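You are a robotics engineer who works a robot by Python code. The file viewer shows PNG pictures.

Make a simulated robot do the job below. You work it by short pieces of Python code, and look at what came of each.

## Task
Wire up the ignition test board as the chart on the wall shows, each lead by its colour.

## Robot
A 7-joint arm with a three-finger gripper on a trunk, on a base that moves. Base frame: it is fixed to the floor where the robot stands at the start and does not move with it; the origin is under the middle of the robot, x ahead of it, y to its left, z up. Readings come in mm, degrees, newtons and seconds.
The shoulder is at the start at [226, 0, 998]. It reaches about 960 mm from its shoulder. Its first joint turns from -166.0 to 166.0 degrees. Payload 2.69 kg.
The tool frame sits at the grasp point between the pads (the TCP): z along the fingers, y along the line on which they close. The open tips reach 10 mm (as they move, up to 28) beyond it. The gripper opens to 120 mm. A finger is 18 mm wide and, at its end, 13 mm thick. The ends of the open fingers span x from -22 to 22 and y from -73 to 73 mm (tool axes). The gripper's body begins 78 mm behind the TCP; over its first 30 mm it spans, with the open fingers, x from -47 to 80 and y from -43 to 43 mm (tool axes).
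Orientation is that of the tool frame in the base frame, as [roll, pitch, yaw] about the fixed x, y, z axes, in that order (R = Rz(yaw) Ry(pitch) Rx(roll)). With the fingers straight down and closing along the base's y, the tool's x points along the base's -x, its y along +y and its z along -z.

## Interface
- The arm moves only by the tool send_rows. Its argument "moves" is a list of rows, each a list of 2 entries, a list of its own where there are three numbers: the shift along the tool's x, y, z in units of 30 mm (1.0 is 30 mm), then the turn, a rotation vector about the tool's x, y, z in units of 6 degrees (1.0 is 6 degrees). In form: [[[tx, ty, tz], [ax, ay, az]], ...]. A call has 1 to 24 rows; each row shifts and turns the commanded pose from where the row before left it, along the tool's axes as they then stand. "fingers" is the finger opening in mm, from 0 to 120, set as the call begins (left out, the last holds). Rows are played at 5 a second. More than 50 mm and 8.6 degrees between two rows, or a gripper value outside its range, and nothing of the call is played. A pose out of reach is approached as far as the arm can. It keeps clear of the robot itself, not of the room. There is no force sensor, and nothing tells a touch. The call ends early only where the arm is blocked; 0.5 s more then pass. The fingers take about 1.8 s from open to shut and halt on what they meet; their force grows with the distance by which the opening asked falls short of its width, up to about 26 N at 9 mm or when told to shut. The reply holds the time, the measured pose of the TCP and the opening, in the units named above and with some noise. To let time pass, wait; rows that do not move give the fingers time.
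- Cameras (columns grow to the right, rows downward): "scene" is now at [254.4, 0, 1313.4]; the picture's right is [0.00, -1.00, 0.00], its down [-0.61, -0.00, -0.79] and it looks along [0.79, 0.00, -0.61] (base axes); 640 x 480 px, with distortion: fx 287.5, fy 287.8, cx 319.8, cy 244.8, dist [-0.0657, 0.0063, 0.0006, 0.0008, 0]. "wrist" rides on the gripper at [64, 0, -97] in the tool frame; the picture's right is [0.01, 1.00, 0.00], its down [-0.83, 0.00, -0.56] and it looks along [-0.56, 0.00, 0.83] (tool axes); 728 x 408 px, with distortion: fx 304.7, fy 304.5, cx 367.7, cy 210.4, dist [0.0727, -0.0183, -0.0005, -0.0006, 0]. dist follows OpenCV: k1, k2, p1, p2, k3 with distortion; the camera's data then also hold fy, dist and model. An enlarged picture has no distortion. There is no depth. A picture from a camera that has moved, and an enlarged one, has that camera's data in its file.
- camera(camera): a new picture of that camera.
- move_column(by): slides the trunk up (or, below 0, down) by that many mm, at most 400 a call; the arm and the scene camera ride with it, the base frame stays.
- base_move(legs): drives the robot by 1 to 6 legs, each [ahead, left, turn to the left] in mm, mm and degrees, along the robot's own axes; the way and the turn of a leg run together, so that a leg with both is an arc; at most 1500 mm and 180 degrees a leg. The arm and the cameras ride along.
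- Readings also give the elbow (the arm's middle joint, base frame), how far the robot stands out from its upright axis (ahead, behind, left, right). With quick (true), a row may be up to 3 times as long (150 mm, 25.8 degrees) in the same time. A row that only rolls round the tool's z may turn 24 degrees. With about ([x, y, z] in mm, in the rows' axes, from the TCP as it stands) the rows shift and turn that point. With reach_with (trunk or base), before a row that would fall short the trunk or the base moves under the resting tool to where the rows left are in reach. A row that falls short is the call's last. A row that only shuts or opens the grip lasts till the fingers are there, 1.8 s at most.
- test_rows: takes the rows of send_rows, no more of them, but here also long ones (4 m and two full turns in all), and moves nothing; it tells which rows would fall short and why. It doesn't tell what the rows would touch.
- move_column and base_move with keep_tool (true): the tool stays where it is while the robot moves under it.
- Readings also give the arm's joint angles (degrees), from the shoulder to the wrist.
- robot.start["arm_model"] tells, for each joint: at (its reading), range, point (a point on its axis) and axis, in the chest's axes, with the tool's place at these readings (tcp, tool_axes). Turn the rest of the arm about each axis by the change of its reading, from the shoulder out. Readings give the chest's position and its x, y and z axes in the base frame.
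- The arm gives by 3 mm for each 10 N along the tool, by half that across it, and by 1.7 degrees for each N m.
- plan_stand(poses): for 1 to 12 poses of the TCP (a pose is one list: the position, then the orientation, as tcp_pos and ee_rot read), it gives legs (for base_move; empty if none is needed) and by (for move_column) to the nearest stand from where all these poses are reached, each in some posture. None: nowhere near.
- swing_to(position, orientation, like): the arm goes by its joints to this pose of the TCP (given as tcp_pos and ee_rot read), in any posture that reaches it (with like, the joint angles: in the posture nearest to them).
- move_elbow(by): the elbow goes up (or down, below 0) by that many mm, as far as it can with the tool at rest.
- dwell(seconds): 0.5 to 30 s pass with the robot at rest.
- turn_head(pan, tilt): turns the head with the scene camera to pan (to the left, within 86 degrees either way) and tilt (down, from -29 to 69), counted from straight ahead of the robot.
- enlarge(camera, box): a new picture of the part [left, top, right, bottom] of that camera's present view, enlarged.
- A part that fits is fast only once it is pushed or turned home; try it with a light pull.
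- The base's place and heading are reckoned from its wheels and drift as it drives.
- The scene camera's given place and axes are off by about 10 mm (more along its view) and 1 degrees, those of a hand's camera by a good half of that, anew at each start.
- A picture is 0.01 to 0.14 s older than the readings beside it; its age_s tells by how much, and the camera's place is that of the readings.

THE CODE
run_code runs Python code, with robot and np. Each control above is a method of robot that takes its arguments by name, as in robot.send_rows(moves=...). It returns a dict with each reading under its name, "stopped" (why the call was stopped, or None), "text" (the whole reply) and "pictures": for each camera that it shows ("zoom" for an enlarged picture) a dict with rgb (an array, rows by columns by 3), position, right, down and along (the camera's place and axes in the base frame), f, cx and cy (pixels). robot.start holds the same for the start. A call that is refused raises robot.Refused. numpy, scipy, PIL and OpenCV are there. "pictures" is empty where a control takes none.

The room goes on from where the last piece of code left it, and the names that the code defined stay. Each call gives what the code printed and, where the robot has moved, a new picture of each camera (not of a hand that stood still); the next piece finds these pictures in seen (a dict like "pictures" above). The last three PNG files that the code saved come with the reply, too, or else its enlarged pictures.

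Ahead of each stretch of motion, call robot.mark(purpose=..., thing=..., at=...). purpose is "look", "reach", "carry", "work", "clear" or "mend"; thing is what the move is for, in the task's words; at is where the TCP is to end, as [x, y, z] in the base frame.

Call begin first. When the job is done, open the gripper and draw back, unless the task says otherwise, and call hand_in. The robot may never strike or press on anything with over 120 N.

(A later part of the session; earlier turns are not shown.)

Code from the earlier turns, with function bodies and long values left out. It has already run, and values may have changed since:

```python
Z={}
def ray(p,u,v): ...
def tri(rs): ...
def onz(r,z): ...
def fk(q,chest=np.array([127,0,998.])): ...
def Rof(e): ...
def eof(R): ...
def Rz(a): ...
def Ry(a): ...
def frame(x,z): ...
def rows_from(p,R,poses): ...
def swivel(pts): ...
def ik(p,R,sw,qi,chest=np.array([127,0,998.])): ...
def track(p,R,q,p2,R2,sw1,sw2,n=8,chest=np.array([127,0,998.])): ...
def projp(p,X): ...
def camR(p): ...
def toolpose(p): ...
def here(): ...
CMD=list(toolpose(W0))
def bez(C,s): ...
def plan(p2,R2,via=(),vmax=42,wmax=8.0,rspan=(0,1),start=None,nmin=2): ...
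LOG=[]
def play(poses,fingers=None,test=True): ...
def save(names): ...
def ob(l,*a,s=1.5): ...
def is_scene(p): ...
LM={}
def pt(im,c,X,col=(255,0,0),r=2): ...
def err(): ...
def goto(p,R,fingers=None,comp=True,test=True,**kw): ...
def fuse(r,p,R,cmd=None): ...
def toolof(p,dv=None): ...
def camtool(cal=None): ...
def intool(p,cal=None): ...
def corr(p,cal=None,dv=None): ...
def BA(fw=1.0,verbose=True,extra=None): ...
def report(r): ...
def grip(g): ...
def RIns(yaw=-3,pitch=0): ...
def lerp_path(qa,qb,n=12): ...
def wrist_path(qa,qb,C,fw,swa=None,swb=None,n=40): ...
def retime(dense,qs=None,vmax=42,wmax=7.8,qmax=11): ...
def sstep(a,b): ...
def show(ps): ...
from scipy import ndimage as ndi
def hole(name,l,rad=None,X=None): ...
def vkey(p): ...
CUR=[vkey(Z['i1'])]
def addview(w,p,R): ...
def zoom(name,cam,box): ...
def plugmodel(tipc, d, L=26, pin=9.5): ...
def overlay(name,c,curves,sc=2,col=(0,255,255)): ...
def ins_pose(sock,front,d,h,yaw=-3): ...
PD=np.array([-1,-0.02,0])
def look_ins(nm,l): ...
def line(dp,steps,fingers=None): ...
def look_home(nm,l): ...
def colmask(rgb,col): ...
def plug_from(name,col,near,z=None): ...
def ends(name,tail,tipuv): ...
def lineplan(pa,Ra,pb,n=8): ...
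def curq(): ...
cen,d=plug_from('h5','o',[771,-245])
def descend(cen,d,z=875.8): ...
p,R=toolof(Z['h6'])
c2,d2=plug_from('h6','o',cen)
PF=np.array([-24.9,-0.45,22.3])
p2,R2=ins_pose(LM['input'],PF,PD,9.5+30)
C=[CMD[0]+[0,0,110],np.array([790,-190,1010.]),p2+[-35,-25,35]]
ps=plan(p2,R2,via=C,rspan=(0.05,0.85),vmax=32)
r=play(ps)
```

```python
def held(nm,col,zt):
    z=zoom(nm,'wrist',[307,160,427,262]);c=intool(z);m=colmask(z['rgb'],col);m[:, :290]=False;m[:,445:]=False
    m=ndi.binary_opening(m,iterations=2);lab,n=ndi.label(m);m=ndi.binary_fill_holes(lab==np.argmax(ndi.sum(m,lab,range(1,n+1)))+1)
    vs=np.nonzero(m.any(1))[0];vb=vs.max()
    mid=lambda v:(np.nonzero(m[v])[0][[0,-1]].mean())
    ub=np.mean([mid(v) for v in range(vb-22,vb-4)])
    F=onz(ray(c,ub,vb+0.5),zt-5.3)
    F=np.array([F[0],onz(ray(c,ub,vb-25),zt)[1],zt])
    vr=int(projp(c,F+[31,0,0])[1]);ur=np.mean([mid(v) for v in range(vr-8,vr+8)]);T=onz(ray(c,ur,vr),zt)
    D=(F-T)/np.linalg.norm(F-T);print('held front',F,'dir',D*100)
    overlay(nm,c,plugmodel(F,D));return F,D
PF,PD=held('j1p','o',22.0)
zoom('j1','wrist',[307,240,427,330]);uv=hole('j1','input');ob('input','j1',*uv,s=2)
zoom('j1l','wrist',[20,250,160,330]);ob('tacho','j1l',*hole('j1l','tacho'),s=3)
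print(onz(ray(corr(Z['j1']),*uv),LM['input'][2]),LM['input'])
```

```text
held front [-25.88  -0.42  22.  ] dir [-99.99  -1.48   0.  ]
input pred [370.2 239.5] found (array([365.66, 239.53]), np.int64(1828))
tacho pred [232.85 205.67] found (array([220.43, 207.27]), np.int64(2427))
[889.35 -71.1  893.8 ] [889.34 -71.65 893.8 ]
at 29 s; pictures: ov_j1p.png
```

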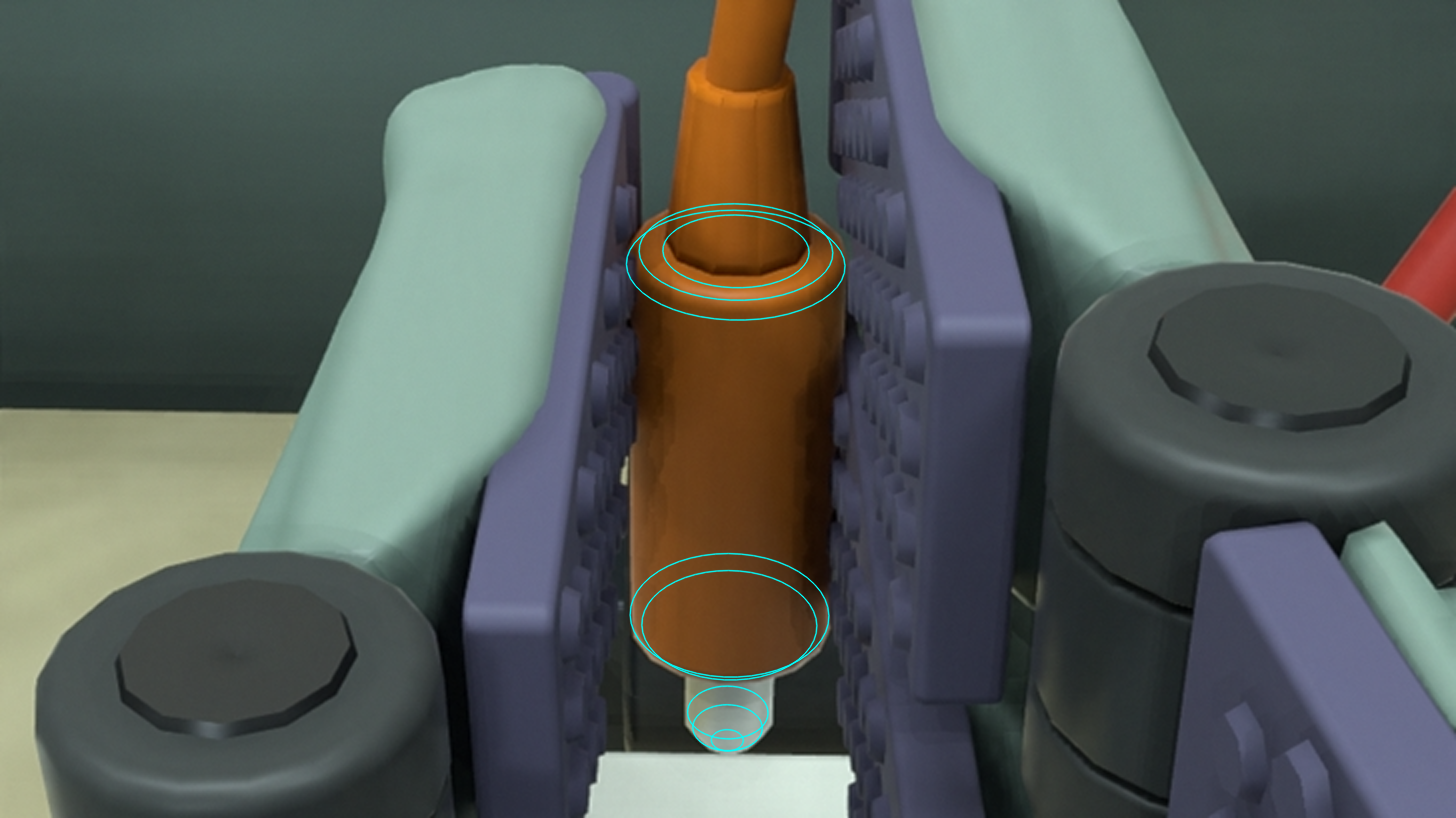

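```python
def approach(l,X,h=3.5,yaw=-3):
    p2,R2=ins_pose(X,PF,PD,9.5+h,yaw);e=LOG[-1][1]-CMD[0]
    return play(plan(p2-0.6*e,R2,vmax=15))
approach('input',np.array([889.35,-71.1,893.8]))
dd=look_ins('j2','input')
```

```text
t 29.8 stop None tcp [866.98 -70.61 932.7 ] cmd-err [-0.18  0.18 -0.03] rot-err [-0.22  0.06  0.17] gap 12.0 q [-49.0, 101.9, 107.6, 121.2, 7.1, -68.8, 66.2] elbow [483.5, 245.1, 1061.2] chest z 998.8
input pred [360.93 305.76] found (array([363.41, 311.32]), np.int64(2006))
hole seen at [888.41 -71.89 893.8 ] map [889.34 -71.65 893.8 ] tip [888.92 -71.79 897.3 ] hole-tip [-0.5 -0.1 -3.5]
at 30 s; pictures: scene, wrist, ov_j2.png
```

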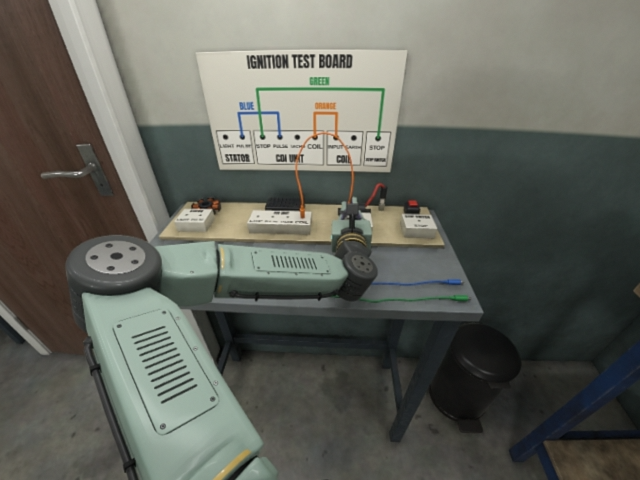

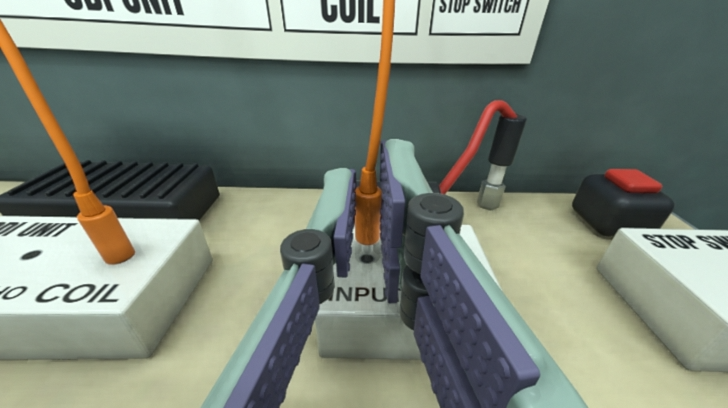

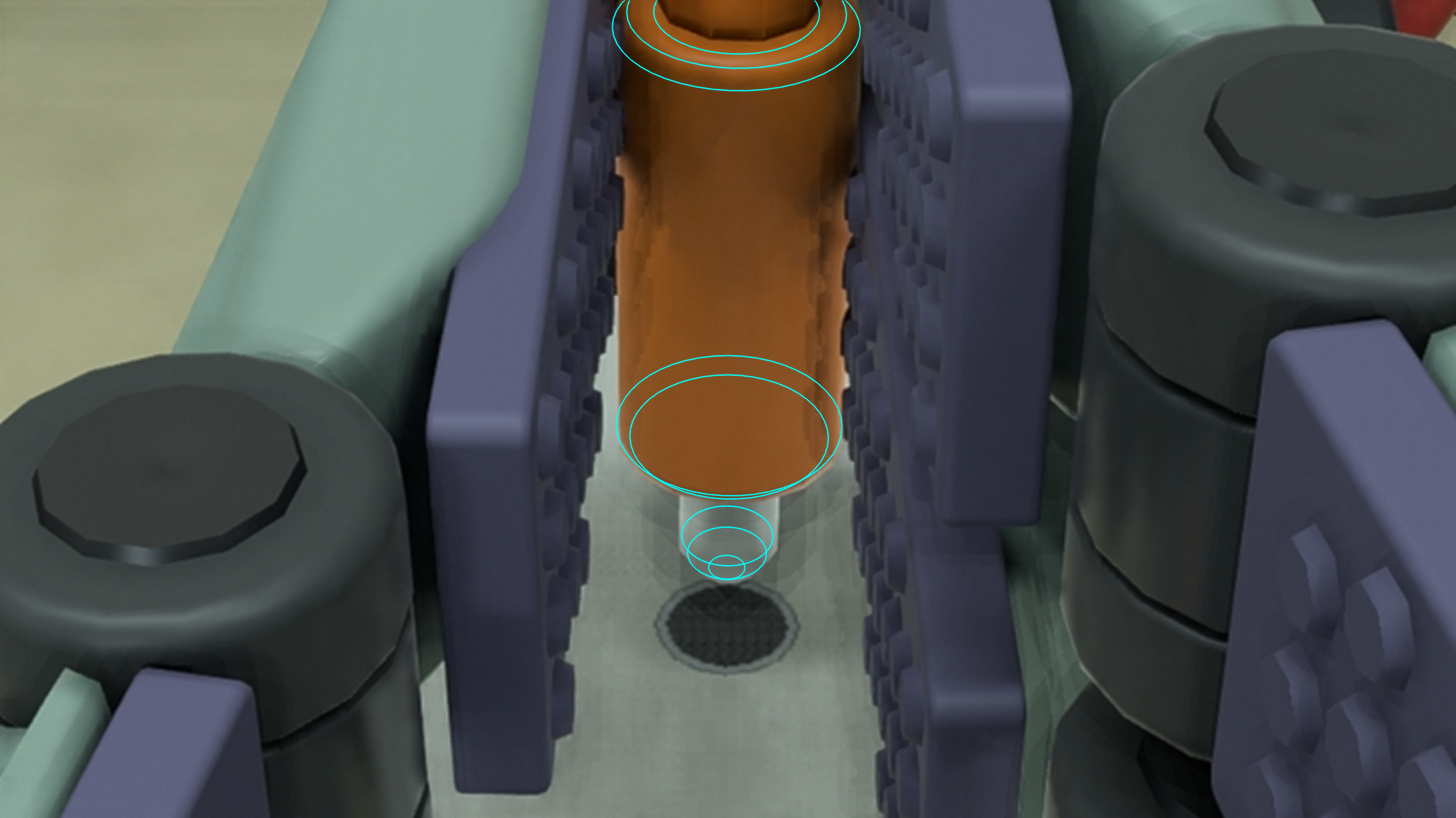

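```python
def push(dd,thing,over=7.5):
    dz=dd[2]-9.5-over;p=CMD[0].copy();R=CMD[1].copy();lat=np.array([dd[0],dd[1],0])*0.7
    robot.mark(purpose='work',thing=thing,at=(p+[0,0,dd[2]-9.5]).round(0).tolist())
    return play([(p+lat+[0,0,dz*s],R) for s in (.1,.27,.45,.62,.77,.9,1)],test=False)
push(dd,'push the orange plug home in COIL INPUT')
look_home('j3','input')
```

```text
t 31.4 stop None tcp [867.19 -70.71 919.03] cmd-err [0.39 0.15 6.8 ] rot-err [-0.17 -0.84  0.08] gap 12.0 q [-48.4, 99.8, 109.4, 120.5, 10.6, -69.7, 65.5] elbow [485.6, 248.8, 1048.2] chest z 998.6
front face rel socket [ 0.21 -0.21 -0.32]
at 31 s; pictures: scene, wrist, ov_j3.png
```

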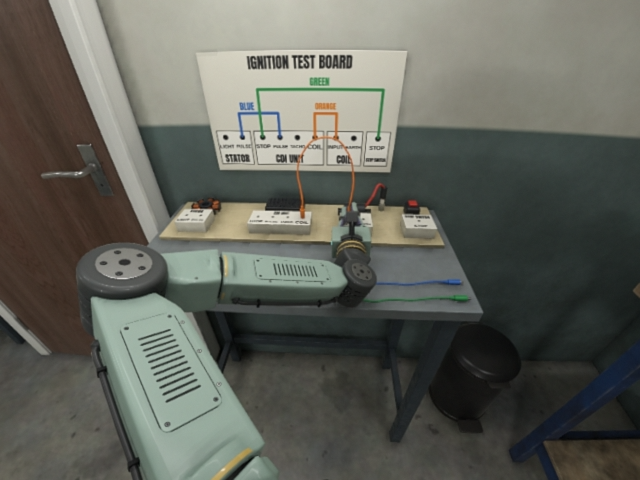

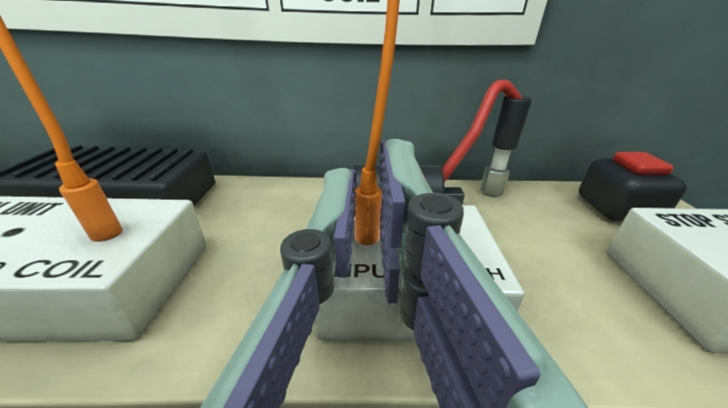

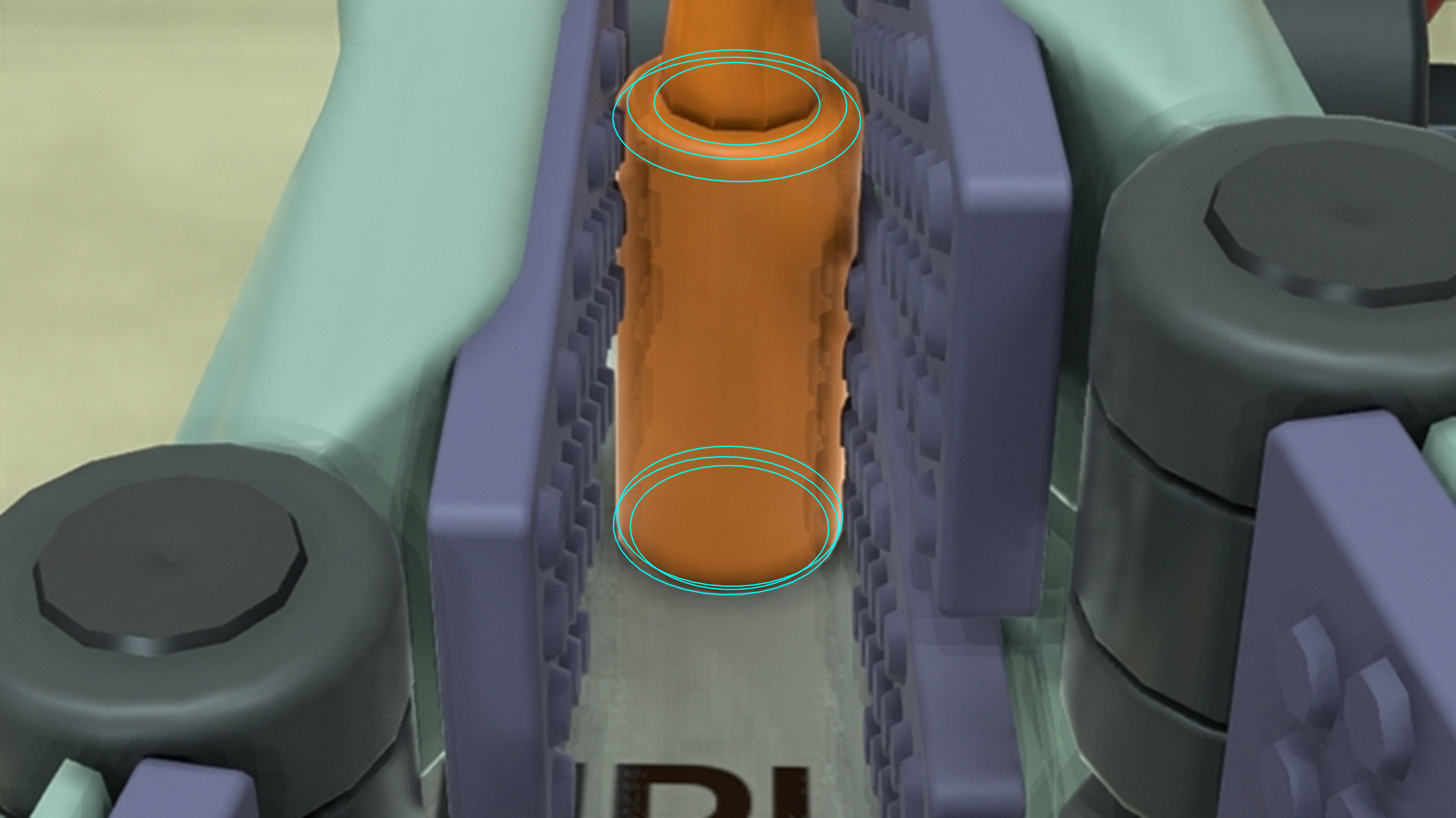

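```python
def pull(thing,nm,l,up=2.5):
    e=LOG[-1][1]-CMD[0];robot.mark(purpose='work',thing=thing,at=(LOG[-1][1]+[0,0,1]).round(0).tolist())
    line([0,0,e[2]+up],[.4,.75,1]);look_home(nm,l)
pull('light pull on the orange plug in COIL INPUT','j4','input')
zoom('bRs','scene',[430,265,480,305]);save(['bRs'])
```

```text
t 32.4 stop None tcp [866.59 -70.44 919.51] cmd-err [-0.21  0.41 -2.02] rot-err [-0.13  0.32  0.09] gap 12.0 q [-48.7, 100.6, 108.8, 120.9, 8.6, -69.0, 66.0] elbow [486.3, 245.2, 1054.3] chest z 997.6
front face rel socket [-0.92  0.07 -0.3 ]
at 32 s; pictures: scene, wrist, ov_j4.png, bRs.png
```

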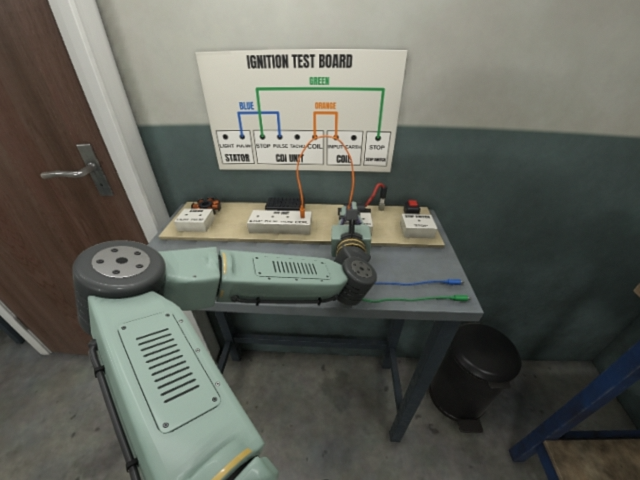

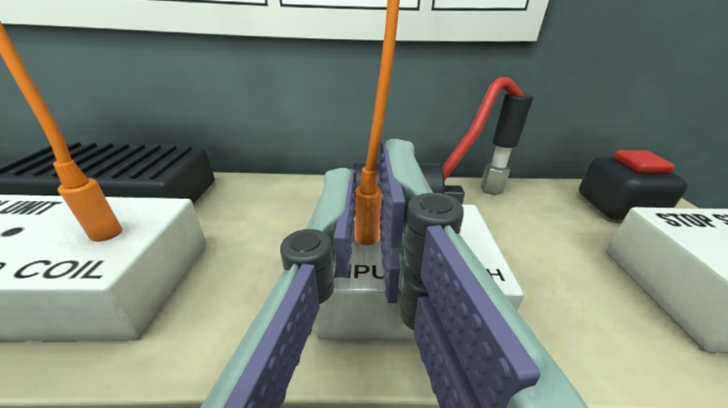

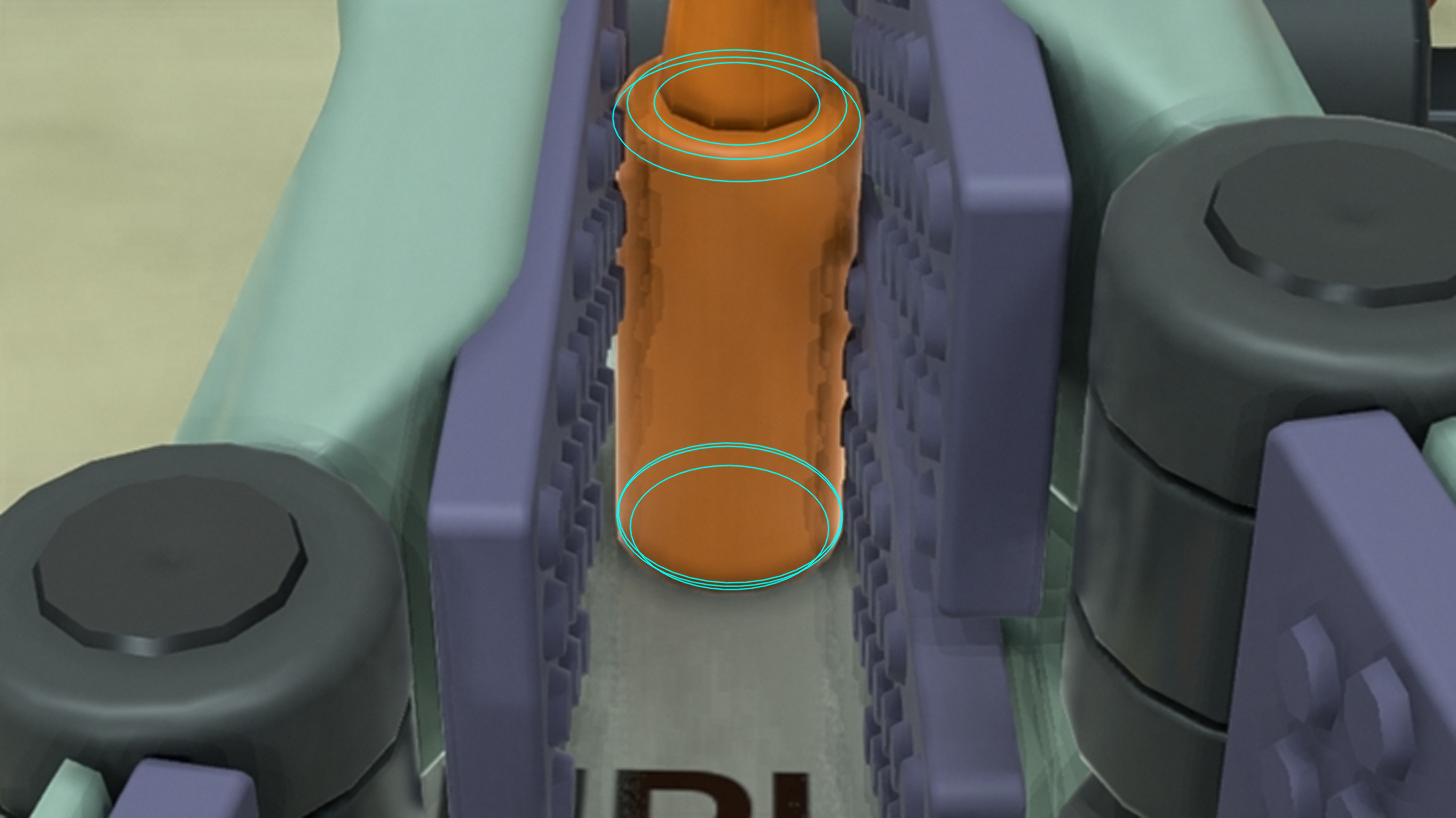

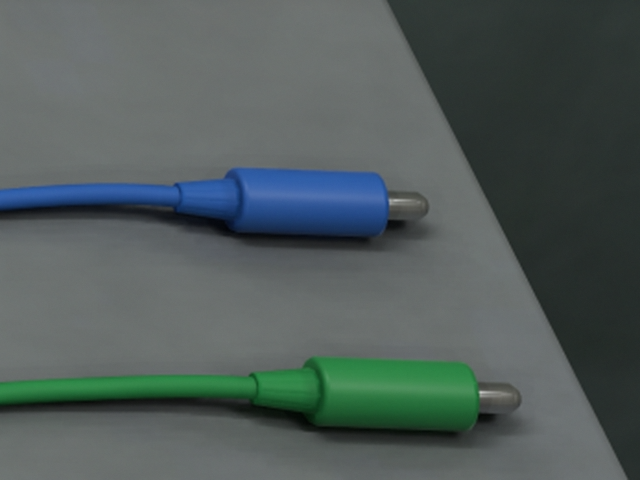

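```python
BA(verbose=False)
for k in ('stopsw','cdi_pulse','cdi_stop','input','cdi_coil','bLtip','gLtip'): print(k,LM[k])
LM['statP']=onz(ray(corr(Z['s1']),199,130.5),893.8);print(LM['statP'],onz(ray(corr(Z['s1']),147,129),893.8))
cen,d=plug_from('h1c','b',[720,163]);plug_from('h1c','g',[680,307])
fr,d_=ends('s1',(414,349),(344,347))
d=d_;cen=LM['bLtip']-22.5*d
Rg=frame(-d,[0,0,-1]);hov=cen-11.5*d;hov[2]=908
qa=curq();qb,c_=ik(hov,Rg,80,np.array([-69,110,88,98,72,92,63.]));print(qa,qb,c_)
C=[CMD[0],CMD[0]+[-90,5,12],np.array([790,40,985.]),np.array([730,140,1000.]),hov]
dense,qs=wrist_path(qa,qb,C,sstep(0.05,0.97))
ps=retime(dense,qs);print(len(ps));show(ps);print(qs[::4].round(0))
print(robot.test_rows(moves=rows_from(*CMD,ps[:24]))['text'])
```

```text
cost 15.5 w [-0.18 -3.69  0.84  0.48 -0.15  0.39] +- [0.38 0.48 0.48 0.12 0.1  0.09] s [-3.54  5.78  3.31 -0.42  0.03  0.29] zt [ 8.05 25.99] [0.63 1.08]
stopsw [ 878.18 -256.8   894.27]
cdi_pulse [900.47 128.48 894.14]
cdi_stop [902.5  168.01 894.45]
input [888.9  -71.53 894.22]
cdi_coil [895.99  48.32 894.18]
bLtip [720.51 184.69 855.3 ]
gLtip [681.6  328.49 855.31]
[913.08 328.31 893.8 ] [915.55 368.16 893.8 ]
h1c centre [718.92 161.77] dir [-0.05 -1.  ] deg -92.9 len 29.3 wid 12.8
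h1c centre [680.62 305.21] dir [0.04 1.  ] deg 87.8 len 33.1 wid 12.9
len 44.17292324456694 front [719.79 175.92 855.2 ] deg 87.28066377824317
[-48.73 100.65 108.74 120.99   8.85 -69.17  66.11] [-67.23 107.83  84.56  95.92  71.68  93.33  62.64] 3.109400059010881e-19
21
   [851. -69. 924.] z [ 1.   -0.07 -0.01] x [0.01 0.03 1.  ] low [776. -22. 877.] bodylow [776. -22. 877.]
   [824. -55. 933.] z [ 0.99 -0.14 -0.01] x [0.02 0.04 1.  ] low [752.  -4. 886.] bodylow [752.  -4. 886.]
   [809. -39. 941.] z [ 0.97 -0.24 -0.01] x [0.02 0.02 1.  ] low [743.  20. 895.] bodylow [743.  20. 895.]
   [800. -25. 948.] z [ 0.94 -0.33 -0.02] x [ 0.01 -0.03  1.  ] low [712. -39. 901.] bodylow [712. -39. 901.]
   [793. -11. 953.] z [ 0.91 -0.41 -0.04] x [-0.   -0.09  1.  ] low [704. -14. 906.] bodylow [704. -14. 906.]
   [787.   2. 958.] z [ 0.87 -0.48 -0.07] x [-0.01 -0.17  0.98] low [698.  11. 910.] bodylow [698.  11. 910.]
   [781.  15. 962.] z [ 0.83 -0.54 -0.13] x [-0.03 -0.27  0.96] low [694.  35. 916.] bodylow [694.  35. 916.]
   [777.  26. 964.] z [ 0.79 -0.58 -0.2 ] x [-0.04 -0.37  0.93] low [691.  58. 923.] bodylow [691.  58. 923.]
   [773.  37. 967.] z [ 0.75 -0.6  -0.28] x [-0.05 -0.47  0.88] low [791.  39. 930.] bodylow [688.  79. 931.]
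   [769.  47. 969.] z [ 0.7  -0.61 -0.37] x [-0.06 -0.57  0.82] low [774.  31. 931.] bodylow [686.  98. 940.]
   [765.  57. 970.] z [ 0.66 -0.59 -0.47] x [-0.06 -0.66  0.75] low [768.  45. 930.] bodylow [684. 114. 951.]
   [761.  67. 971.] z [ 0.61 -0.56 -0.56] x [-0.07 -0.74  0.67] low [762.  59. 929.] bodylow [683. 130. 962.]
   [757.  77. 971.] z [ 0.56 -0.52 -0.65] x [-0.07 -0.81  0.58] low [756.  74. 929.] bodylow [681. 143. 973.]
   [753.  86. 970.] z [ 0.5  -0.46 -0.73] x [-0.07 -0.87  0.49] low [750.  88. 929.] bodylow [680. 154. 984.]
   [749.  96. 969.] z [ 0.44 -0.38 -0.81] x [-0.07 -0.92  0.4 ] low [743. 103. 928.] bodylow [680. 164. 995.]
   [745. 106. 966.] z [ 0.37 -0.3  -0.88] x [-0.07 -0.95  0.3 ] low [736. 117. 927.] bodylow [ 679.  172. 1005.]
   [740. 116. 962.] z [ 0.3  -0.21 -0.93] x [-0.07 -0.98  0.2 ] low [729. 132. 925.] bodylow [ 679.  178. 1012.]
   [735. 126. 956.] z [ 0.21 -0.12 -0.97] x [-0.07 -0.99  0.11] low [721. 146. 922.] bodylow [ 679.  184. 1017.]
   [728. 137. 945.] z [ 0.12 -0.03 -0.99] x [-0.06 -1.    0.02] low [711. 160. 914.] bodylow [ 679.  189. 1016.]
   [722. 148. 924.] z [ 0.03  0.01 -1.  ] x [-0.06 -1.   -0.01] low [699. 127. 895.] bodylow [672.  69. 999.]
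   [719. 151. 908.] z [-0.  0. -1.] x [-0.05 -1.   -0.  ] low [740. 128. 880.] bodylow [758.  69. 986.]
[[-49. 101. 109. 121.   9. -69.  66.]
 [-54. 101. 107. 127.   9. -68.  66.]
 [-63. 101. 106. 131.  13. -58.  66.]
 [-73. 102. 103. 132.  20. -40.  65.]
 [-82. 103.  99. 128.  29. -17.  65.]
 [-87. 105.  92. 121.  39.   9.  64.]
 [-86. 109.  85. 113.  49.  36.  64.]
 [-81. 112.  81. 106.  59.  60.  63.]
 [-74. 112.  80. 101.  66.  79.  63.]
 [-68. 111.  82.  97.  71.  91.  63.]
 [-67. 108.  85.  96.  72.  93.  63.]]
every row is in reach
at 32 s; pictures: scene, wrist
```

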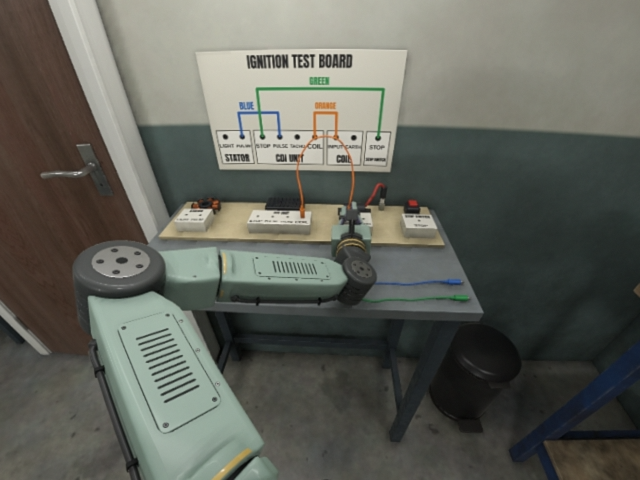

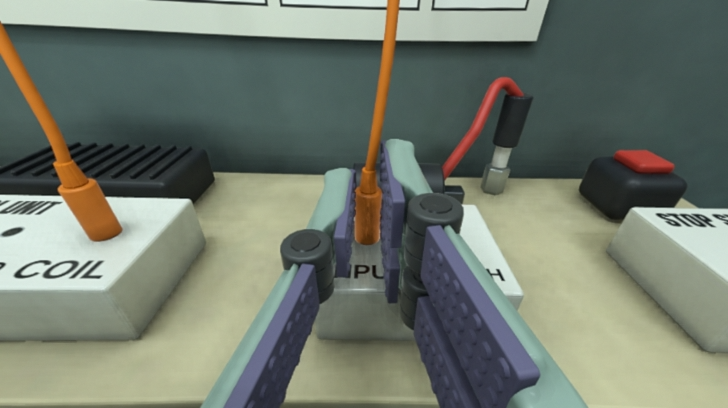

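```python
robot.mark(purpose='clear',thing='orange plug in COIL INPUT',at=[824,-55,933])
grip(28)
robot.mark(purpose='reach',thing='blue lead, left plug',at=[719,151,876])
r=play(ps)
zoom('h7','wrist',[287,115,447,235]);save(['h7'])
cen,d=plug_from('h7','b',[719,162])
```

```text
t 33.3 stop None tcp [866.23 -70.49 922.12] cmd-err [-0.57  0.37  0.59] rot-err [-0.2  -0.15  0.09] gap 28.4 q [-48.7, 100.5, 108.7, 120.9, 9.0, -69.3, 65.9] elbow [485.2, 244.1, 1057.0] chest z 998.4
t 38.0 stop None tcp [719.13 150.19 907.33] cmd-err [ 0.24 -0.53 -0.67] rot-err [-0.07  0.14  0.06] gap 28.4 q [-67.2, 110.2, 86.9, 95.7, 69.5, 91.0, 63.4] elbow [388.8, 296.9, 1123.1] chest z 998.8
h7 centre [718.48 162.03] dir [0.06 1.  ] deg 86.8 len 33.1 wid 11.8
at 38 s; pictures: scene, wrist, h7.png
```

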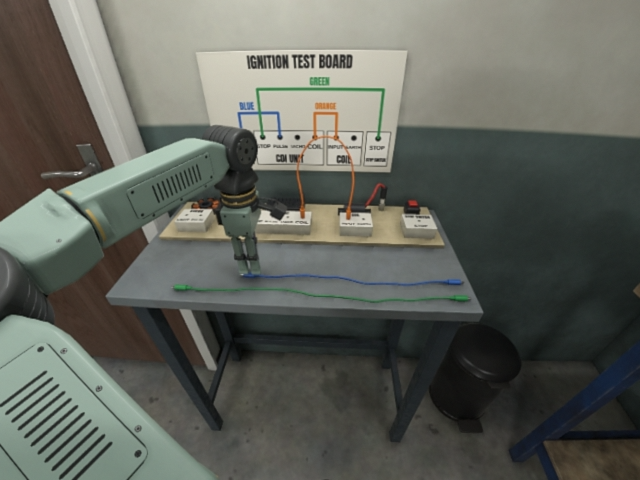

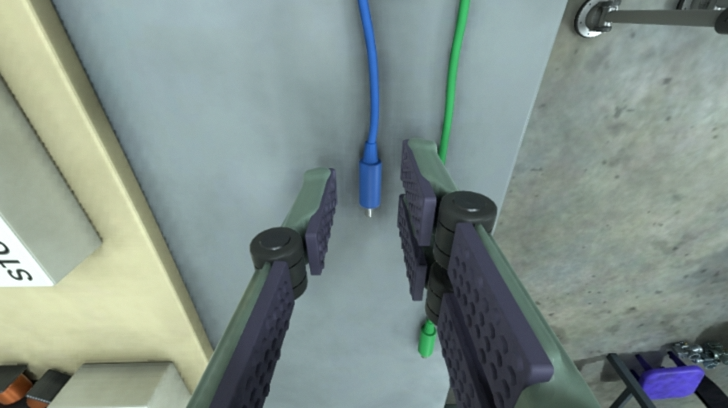

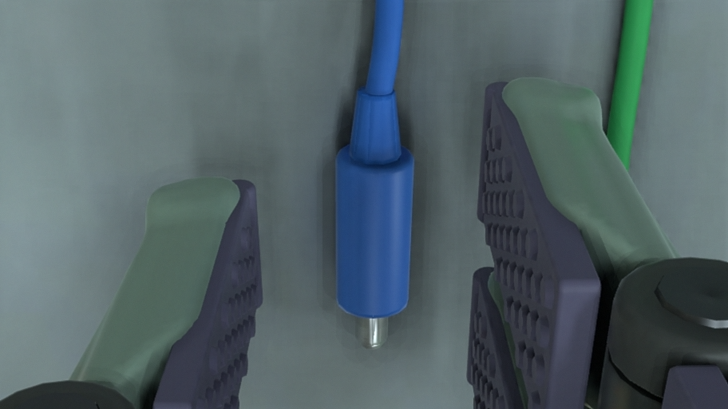

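```python
def descend(cen,d,z=875.8):
    e=LOG[-1][1]-CMD[0];g=cen-11.2*d-0.6*e;g[2]=z
    return play(plan(g,frame(-d,[0,0,-1]),via=[[g[0],g[1],CMD[0][2]-12]],vmax=14))
def check_down(nm,col,cen):
    zoom(nm,'wrist',[287,150,447,260]);p,R=toolof(Z[nm])
    c2,d2=plug_from(nm,col,cen);f=R.T@(c2+13*d2-p);print('front in tool',f,'dir',R.T@d2);return f
descend(cen,d)
f=check_down('h8','b',cen)
if -26<f[0]<-23 and abs(f[1])<3 and f[2]<23: grip(0)
zoom('h8b','wrist',[287,150,447,260]);save(['h8b'])
```

```text
t 39.0 stop None tcp [718.03 150.5  877.59] cmd-err [ 0.31 -0.66  1.79] rot-err [ 0.01  0.08 -0.01] gap 28.4 q [-67.4, 108.2, 89.1, 97.6, 71.9, 88.6, 63.0] elbow [392.8, 301.3, 1111.2] chest z 1000.0
h8 centre [718.93 163.03] dir [0.06 1.  ] deg 86.7 len 34.7 wid 11.8
front in tool [-25.56  -0.25  22.39] dir [-1. -0.  0.]
t 40.0 stop None tcp [717.46 150.35 876.56] cmd-err [-0.25 -0.81  0.76] rot-err [-0.09  0.02 -0.07] gap 12.1 q [-67.5, 108.1, 89.1, 97.9, 71.9, 88.4, 62.9] elbow [388.5, 302.8, 1111.8] chest z 999.8
at 40 s; pictures: scene, wrist, h8b.png
```

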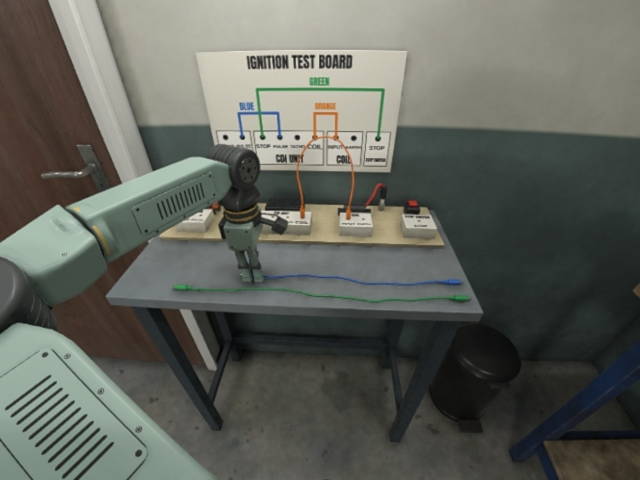

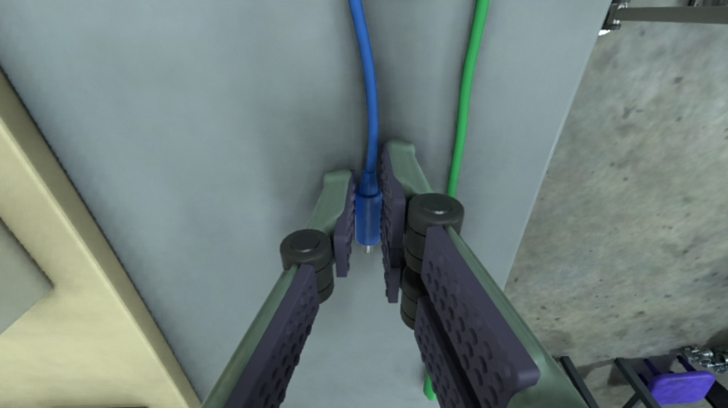

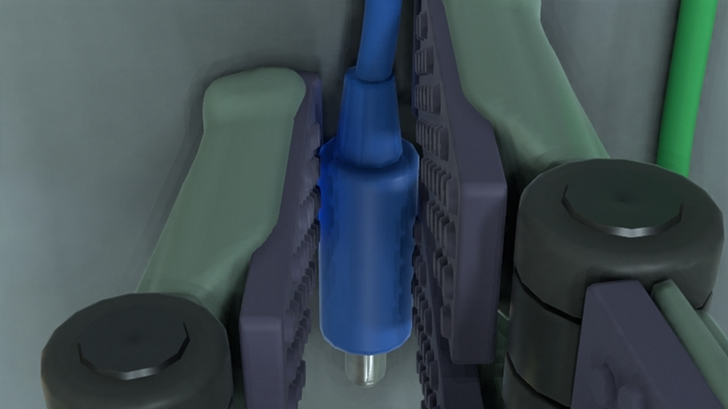

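```python
w=dict(seen['wrist']);w['vk']=CUR[0];c=corr(w)
for uv in [(606,22),(690,385),(640,360),(720,355)]: print(uv,onz(ray(c,*uv),0),onz(ray(c,*uv),450))
PF=np.array([-26,-0.4,22.2]);PD=np.array([-1,-0.015,0])
p2,R2=ins_pose(LM['statP'],PF,PD,9.5+30)
qa=curq();qb,c_=ik(p2,R2,68,np.array([-85,101,108,100,49,-23,31.]));print(qa,qb,c_)
C=[CMD[0],CMD[0]+[0,15,90],np.array([745,300,985.]),p2+[-60,0,25],p2]
dense,qs=wrist_path(qa,qb,C,sstep(0.05,1.0))
ps=retime(dense,qs,vmax=32);print(len(ps));show(ps);print(qs[::4].round(0))
print(robot.test_rows(moves=rows_from(*CMD,ps[:24]))['text'])
print(robot.test_rows(moves=rows_from(*CMD,ps[:23]+[(p2-[0,0,48],R2)]))['text'])
```

```text
(606, 22) [ 91.81 166.76   0.  ] [380.05 128.32 450.  ]
(690, 385) [-981.66 1989.24   -0.  ] [-196.04 1106.37  450.  ]
(640, 360) [-624.78 1741.18    0.  ] [ -4.52 973.25 450.  ]
(720, 355) [-990.19 1702.83    0.  ] [-200.62  952.67  450.  ]
[-67.7  108.1   89.08  97.97  71.95  88.39  63.03] [-81.82 102.75 108.5   92.3   67.01 -18.84   8.91] 5.907214220236073e-18
19
   [718. 154. 888.] z [ 0.02  0.01 -1.  ] x [-0.05 -1.   -0.01] low [695. 134. 859.] bodylow [669.  76. 964.]
   [720. 166. 911.] z [ 0.08  0.03 -1.  ] x [-0.02 -1.   -0.03] low [700. 145. 881.] bodylow [669.  85. 983.]
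   [724. 183. 930.] z [ 0.18  0.01 -0.98] x [ 0.06 -1.   -0.  ] low [709. 160. 899.] bodylow [673.  99. 999.]
   [729. 197. 942.] z [ 0.27 -0.01 -0.96] x [ 0.14 -0.99  0.05] low [713. 216. 908.] bodylow [ 660.  238. 1003.]
   [735. 211. 950.] z [ 0.36 -0.03 -0.93] x [ 0.22 -0.97  0.12] low [720. 226. 914.] bodylow [ 657.  249. 1003.]
   [741. 224. 957.] z [ 0.45 -0.05 -0.89] x [ 0.28 -0.94  0.2 ] low [728. 236. 919.] bodylow [ 656.  258. 1000.]
   [747. 236. 962.] z [ 0.53 -0.07 -0.84] x [ 0.33 -0.9   0.28] low [738. 245. 922.] bodylow [657. 266. 995.]
   [754. 248. 966.] z [ 0.61 -0.09 -0.79] x [ 0.37 -0.85  0.38] low [747. 253. 925.] bodylow [659. 272. 989.]
   [761. 259. 970.] z [ 0.68 -0.1  -0.73] x [ 0.39 -0.79  0.47] low [758. 260. 928.] bodylow [663. 278. 983.]
   [769. 269. 972.] z [ 0.74 -0.12 -0.66] x [ 0.4  -0.72  0.57] low [770. 267. 930.] bodylow [670. 283. 976.]
   [778. 279. 974.] z [ 0.8  -0.12 -0.59] x [ 0.39 -0.64  0.66] low [782. 273. 933.] bodylow [678. 286. 969.]
   [787. 288. 976.] z [ 0.85 -0.13 -0.51] x [ 0.37 -0.55  0.75] low [795. 279. 935.] bodylow [687. 289. 962.]
   [797. 297. 976.] z [ 0.89 -0.13 -0.43] x [ 0.33 -0.46  0.83] low [808. 284. 938.] bodylow [699. 291. 955.]
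   [808. 305. 976.] z [ 0.93 -0.12 -0.34] x [ 0.28 -0.36  0.89] low [820. 314. 938.] bodylow [713. 292. 948.]
   [821. 312. 976.] z [ 0.96 -0.11 -0.25] x [ 0.22 -0.26  0.94] low [836. 318. 938.] bodylow [728. 292. 942.]
   [836. 319. 974.] z [ 0.98 -0.1  -0.16] x [ 0.15 -0.15  0.98] low [747. 292. 935.] bodylow [747. 292. 935.]
   [856. 325. 970.] z [ 0.99 -0.08 -0.07] x [ 0.06 -0.05  1.  ] low [772. 291. 927.] bodylow [772. 291. 927.]
   [879. 329. 964.] z [ 1.   -0.06 -0.01] x [0.01 0.01 1.  ] low [803. 376. 917.] bodylow [803. 376. 917.]
   [891. 329. 959.] z [ 1.   -0.05 -0.  ] x [0.   0.01 1.  ] low [815. 376. 912.] bodylow [815. 376. 912.]
[[-68. 108.  89.  98.  72.  88.  63.]
 [-70. 111.  87.  99.  72.  88.  63.]
 [-76. 113.  84. 100.  72.  81.  59.]
 [-83. 114.  83. 103.  71.  70.  54.]
 [-90. 114.  84. 105.  70.  55.  46.]
 [-94. 113.  87. 106.  70.  39.  38.]
 [-96. 111.  92. 106.  69.  22.  30.]
 [-95. 109.  97. 104.  68.   6.  22.]
 [-91. 106. 102. 101.  68.  -7.  15.]
 [-86. 104. 106.  97.  67. -16.  11.]
 [-82. 103. 109.  92.  67. -19.   9.]]
every row is in reach
every row is in reach
at 40 s; pictures: scene, wrist
```

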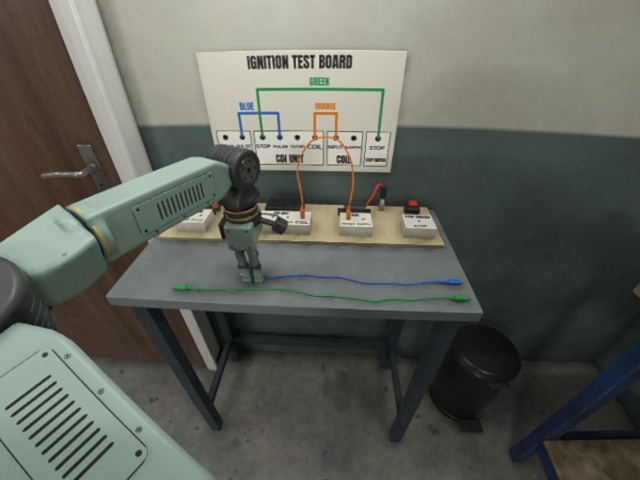

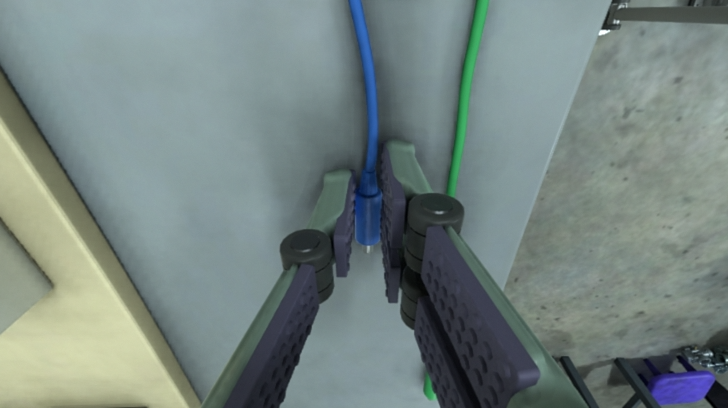

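```python
robot.mark(purpose='carry',thing='blue lead, left plug to STATOR PULSE',at=(p2-[0,0,39.5]).round(0).tolist())
r=play(ps)
PF,PD=held('k1p','b',22.0)
zoom('k1','wrist',[307,240,427,330]);uv=hole('k1','statP');X=onz(ray(corr(Z['k1']),*uv),894.1);print(X)
save(['k1'])
```

```text
t 44.2 stop None tcp [891.59 329.51 960.6 ] cmd-err [0.68 0.05 1.3 ] rot-err [0.15 0.03 0.21] gap 12.1 q [-81.0, 65.0, 69.6, 92.1, 113.5, 19.4, 1.4] elbow [311.0, 323.2, 857.7] chest z 996.6
held front [-26.07  -0.52  22.  ] dir [-99.97  -2.55   0.  ]
statP pred [361.92 255.82] found (array([366.82, 259.  ]), np.int64(1867))
[912.31 327.76 894.1 ]
at 44 s; pictures: scene, wrist, ov_k1p.png, k1.png
```

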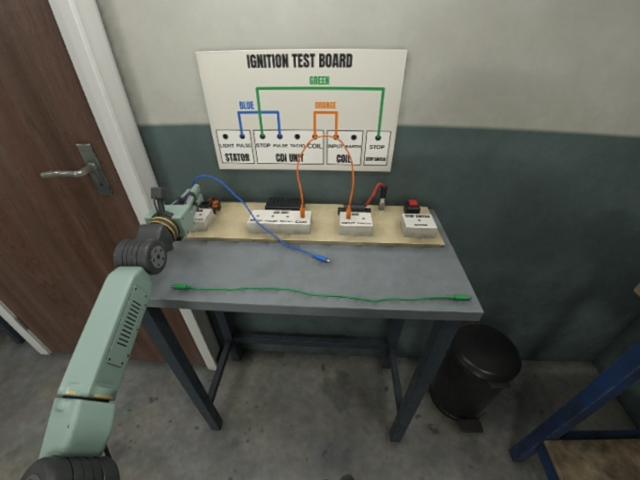

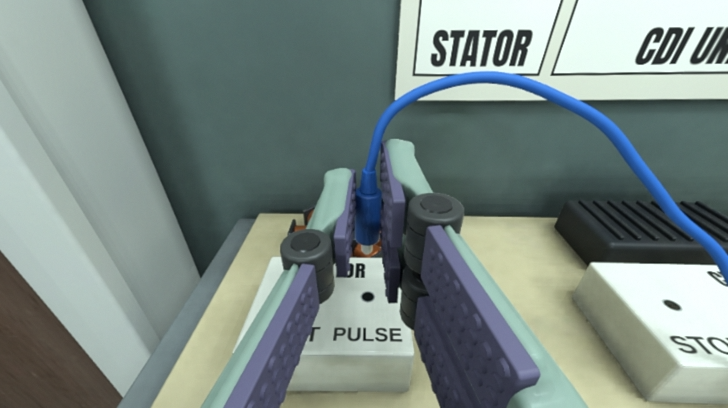

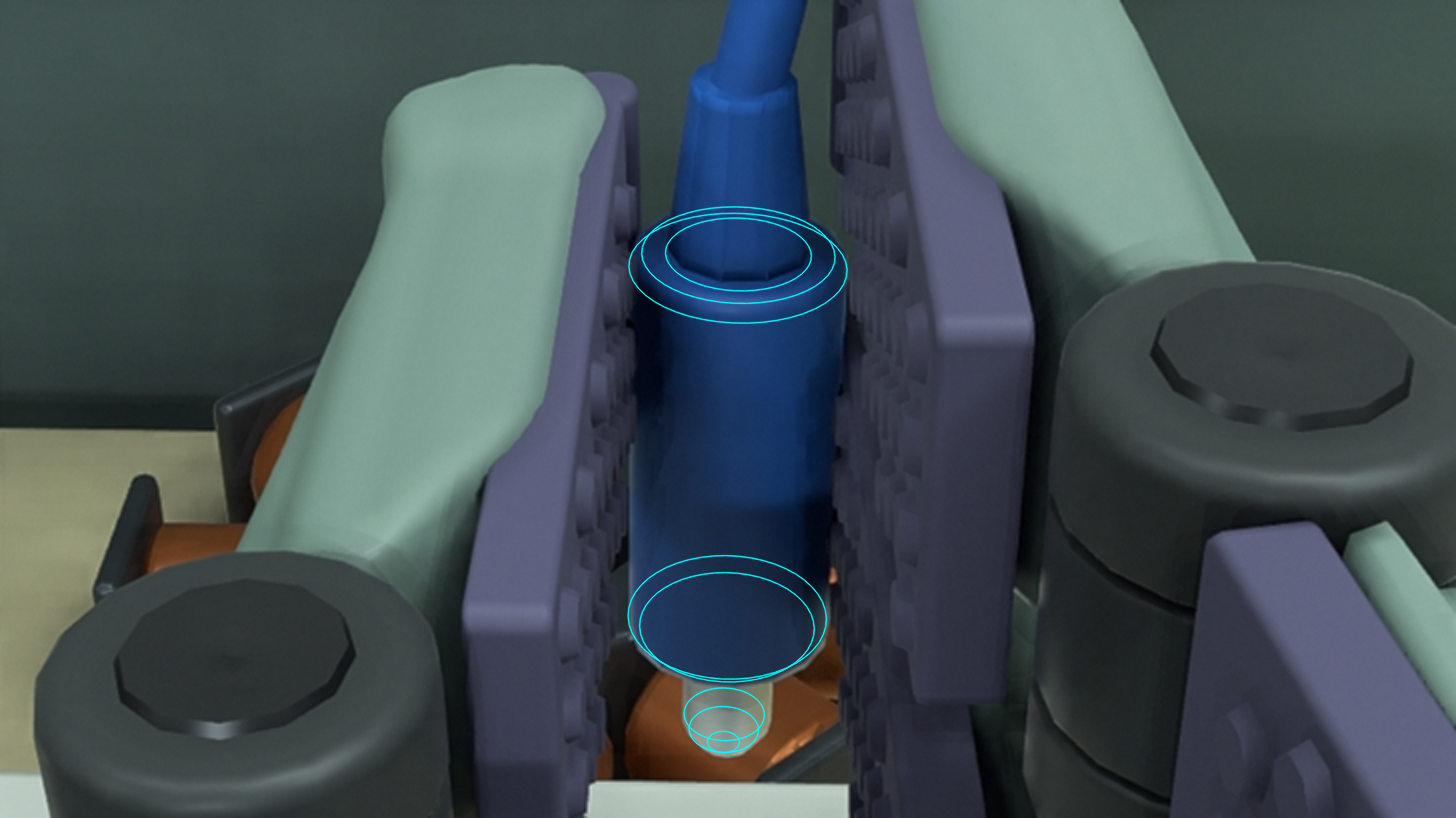

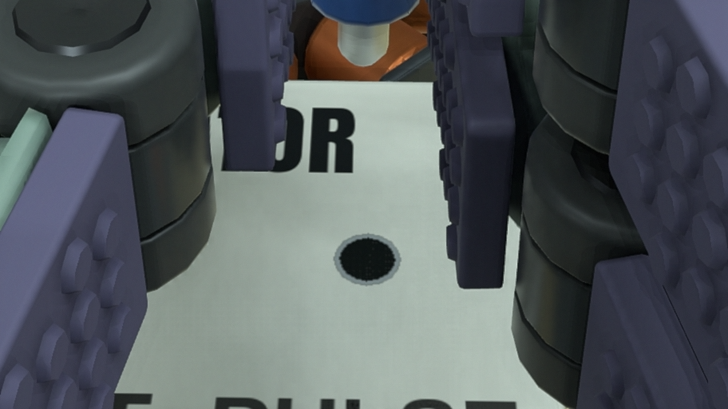

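```python
cs=corr(seen['scene'])
zoom('edge','scene',[90,230,250,350]);ce=corr(Z['edge'])
print('front edge',[onz(ray(cs,*uv),849.2) for uv in [(106,297),(300,305),(483,313)]])
LM['statP']=np.array([912.3,327.8,894.1])
qa=curq();print(qa,swivel(fk(qa)[2]))
for sw in (105,115,125):
    q,_=ik(CMD[0]-[0,0,42],CMD[1],sw,qa);pts=fk(q)[2];print(sw,q,pts[3],pts[5],fk(q)[3][5])
print(robot.test_rows(moves=rows_from(*CMD,[(CMD[0]-[0,0,h],CMD[1]) for h in (15,30,47)]))['text'])
save(['edge'])
```

```text
front edge [array([656.  , 468.44, 849.2 ]), array([637.08,  44.32, 849.2 ]), array([ 611.14, -323.89,  849.2 ])]
[-81.28  64.78  69.83  92.3  112.92  19.21   2.  ] 121.64413976007287
105 [-84.59  73.45  85.5   91.19 132.6    5.17 -26.86] [294.62 341.01 898.13] [655.83 341.71 917.3 ] [0.05 0.9  0.44]
115 [-83.5   66.39  78.12  91.19 112.77  11.35   0.21] [298.93 326.71 860.45] [655.83 341.72 917.3 ] [ 0.05  1.   -0.02]
125 [-81.31  59.52  70.11  91.19 109.86  18.03  10.45] [307.56 307.69 825.73] [655.83 341.72 917.3 ] [ 0.05  0.98 -0.2 ]
every row is in reach
at 44 s; pictures: scene, wrist, edge.png
```

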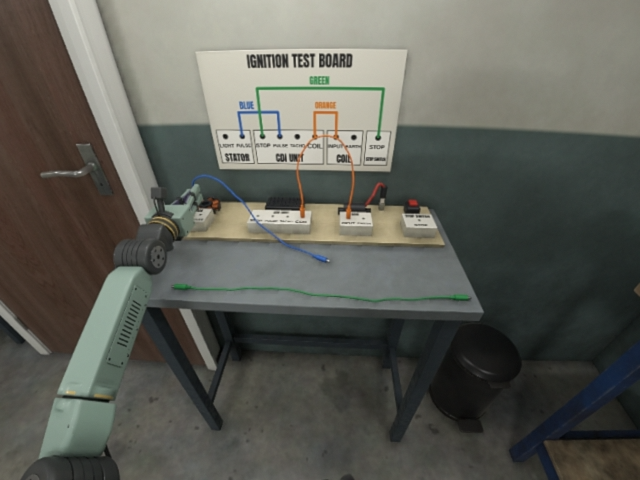

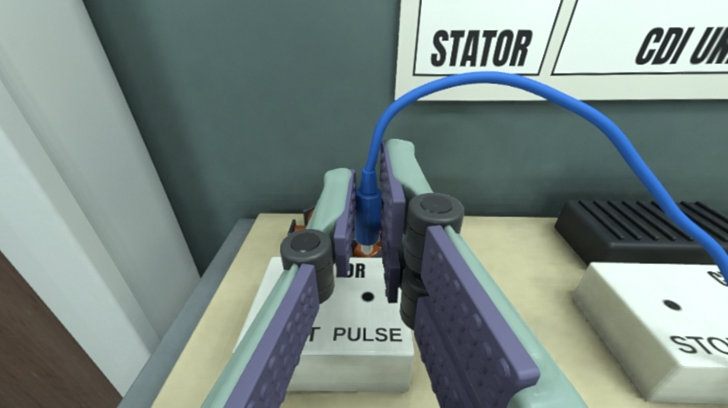

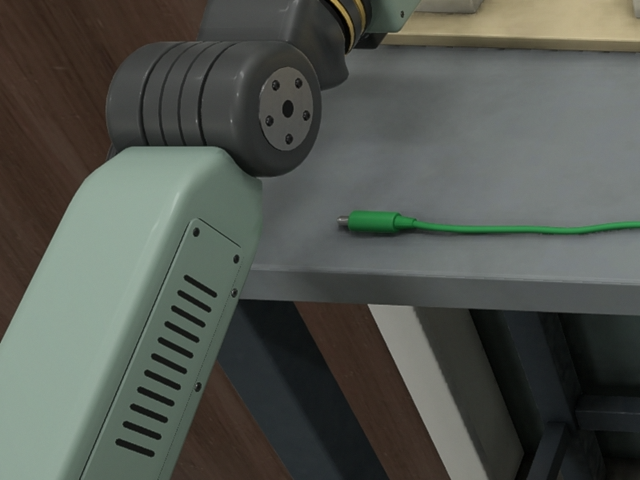

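```python
PF=np.array([-26.07,-0.42,22.0]);PD=np.array([-1,-0.019,0])
approach('statP',LM['statP'])
dd=look_ins('k2','statP')
```

```text
t 45.7 stop None tcp [889.99 328.97 933.49] cmd-err [ 0.06 -0.03  1.1 ] rot-err [-0.01  0.11  0.1 ] gap 12.1 q [-81.8, 62.8, 71.5, 91.9, 112.4, 17.5, 4.1] elbow [303.6, 316.9, 846.2] chest z 996.6
statP pred [361.17 308.6 ] found (array([363.36, 301.98]), np.int64(1600))
hole seen at [913.39 327.5  894.1 ] map [912.3 327.8 894.1] tip [911.89 327.78 897.88] hole-tip [ 1.5  -0.28 -3.78]
at 46 s; pictures: scene, wrist, ov_k2.png
```

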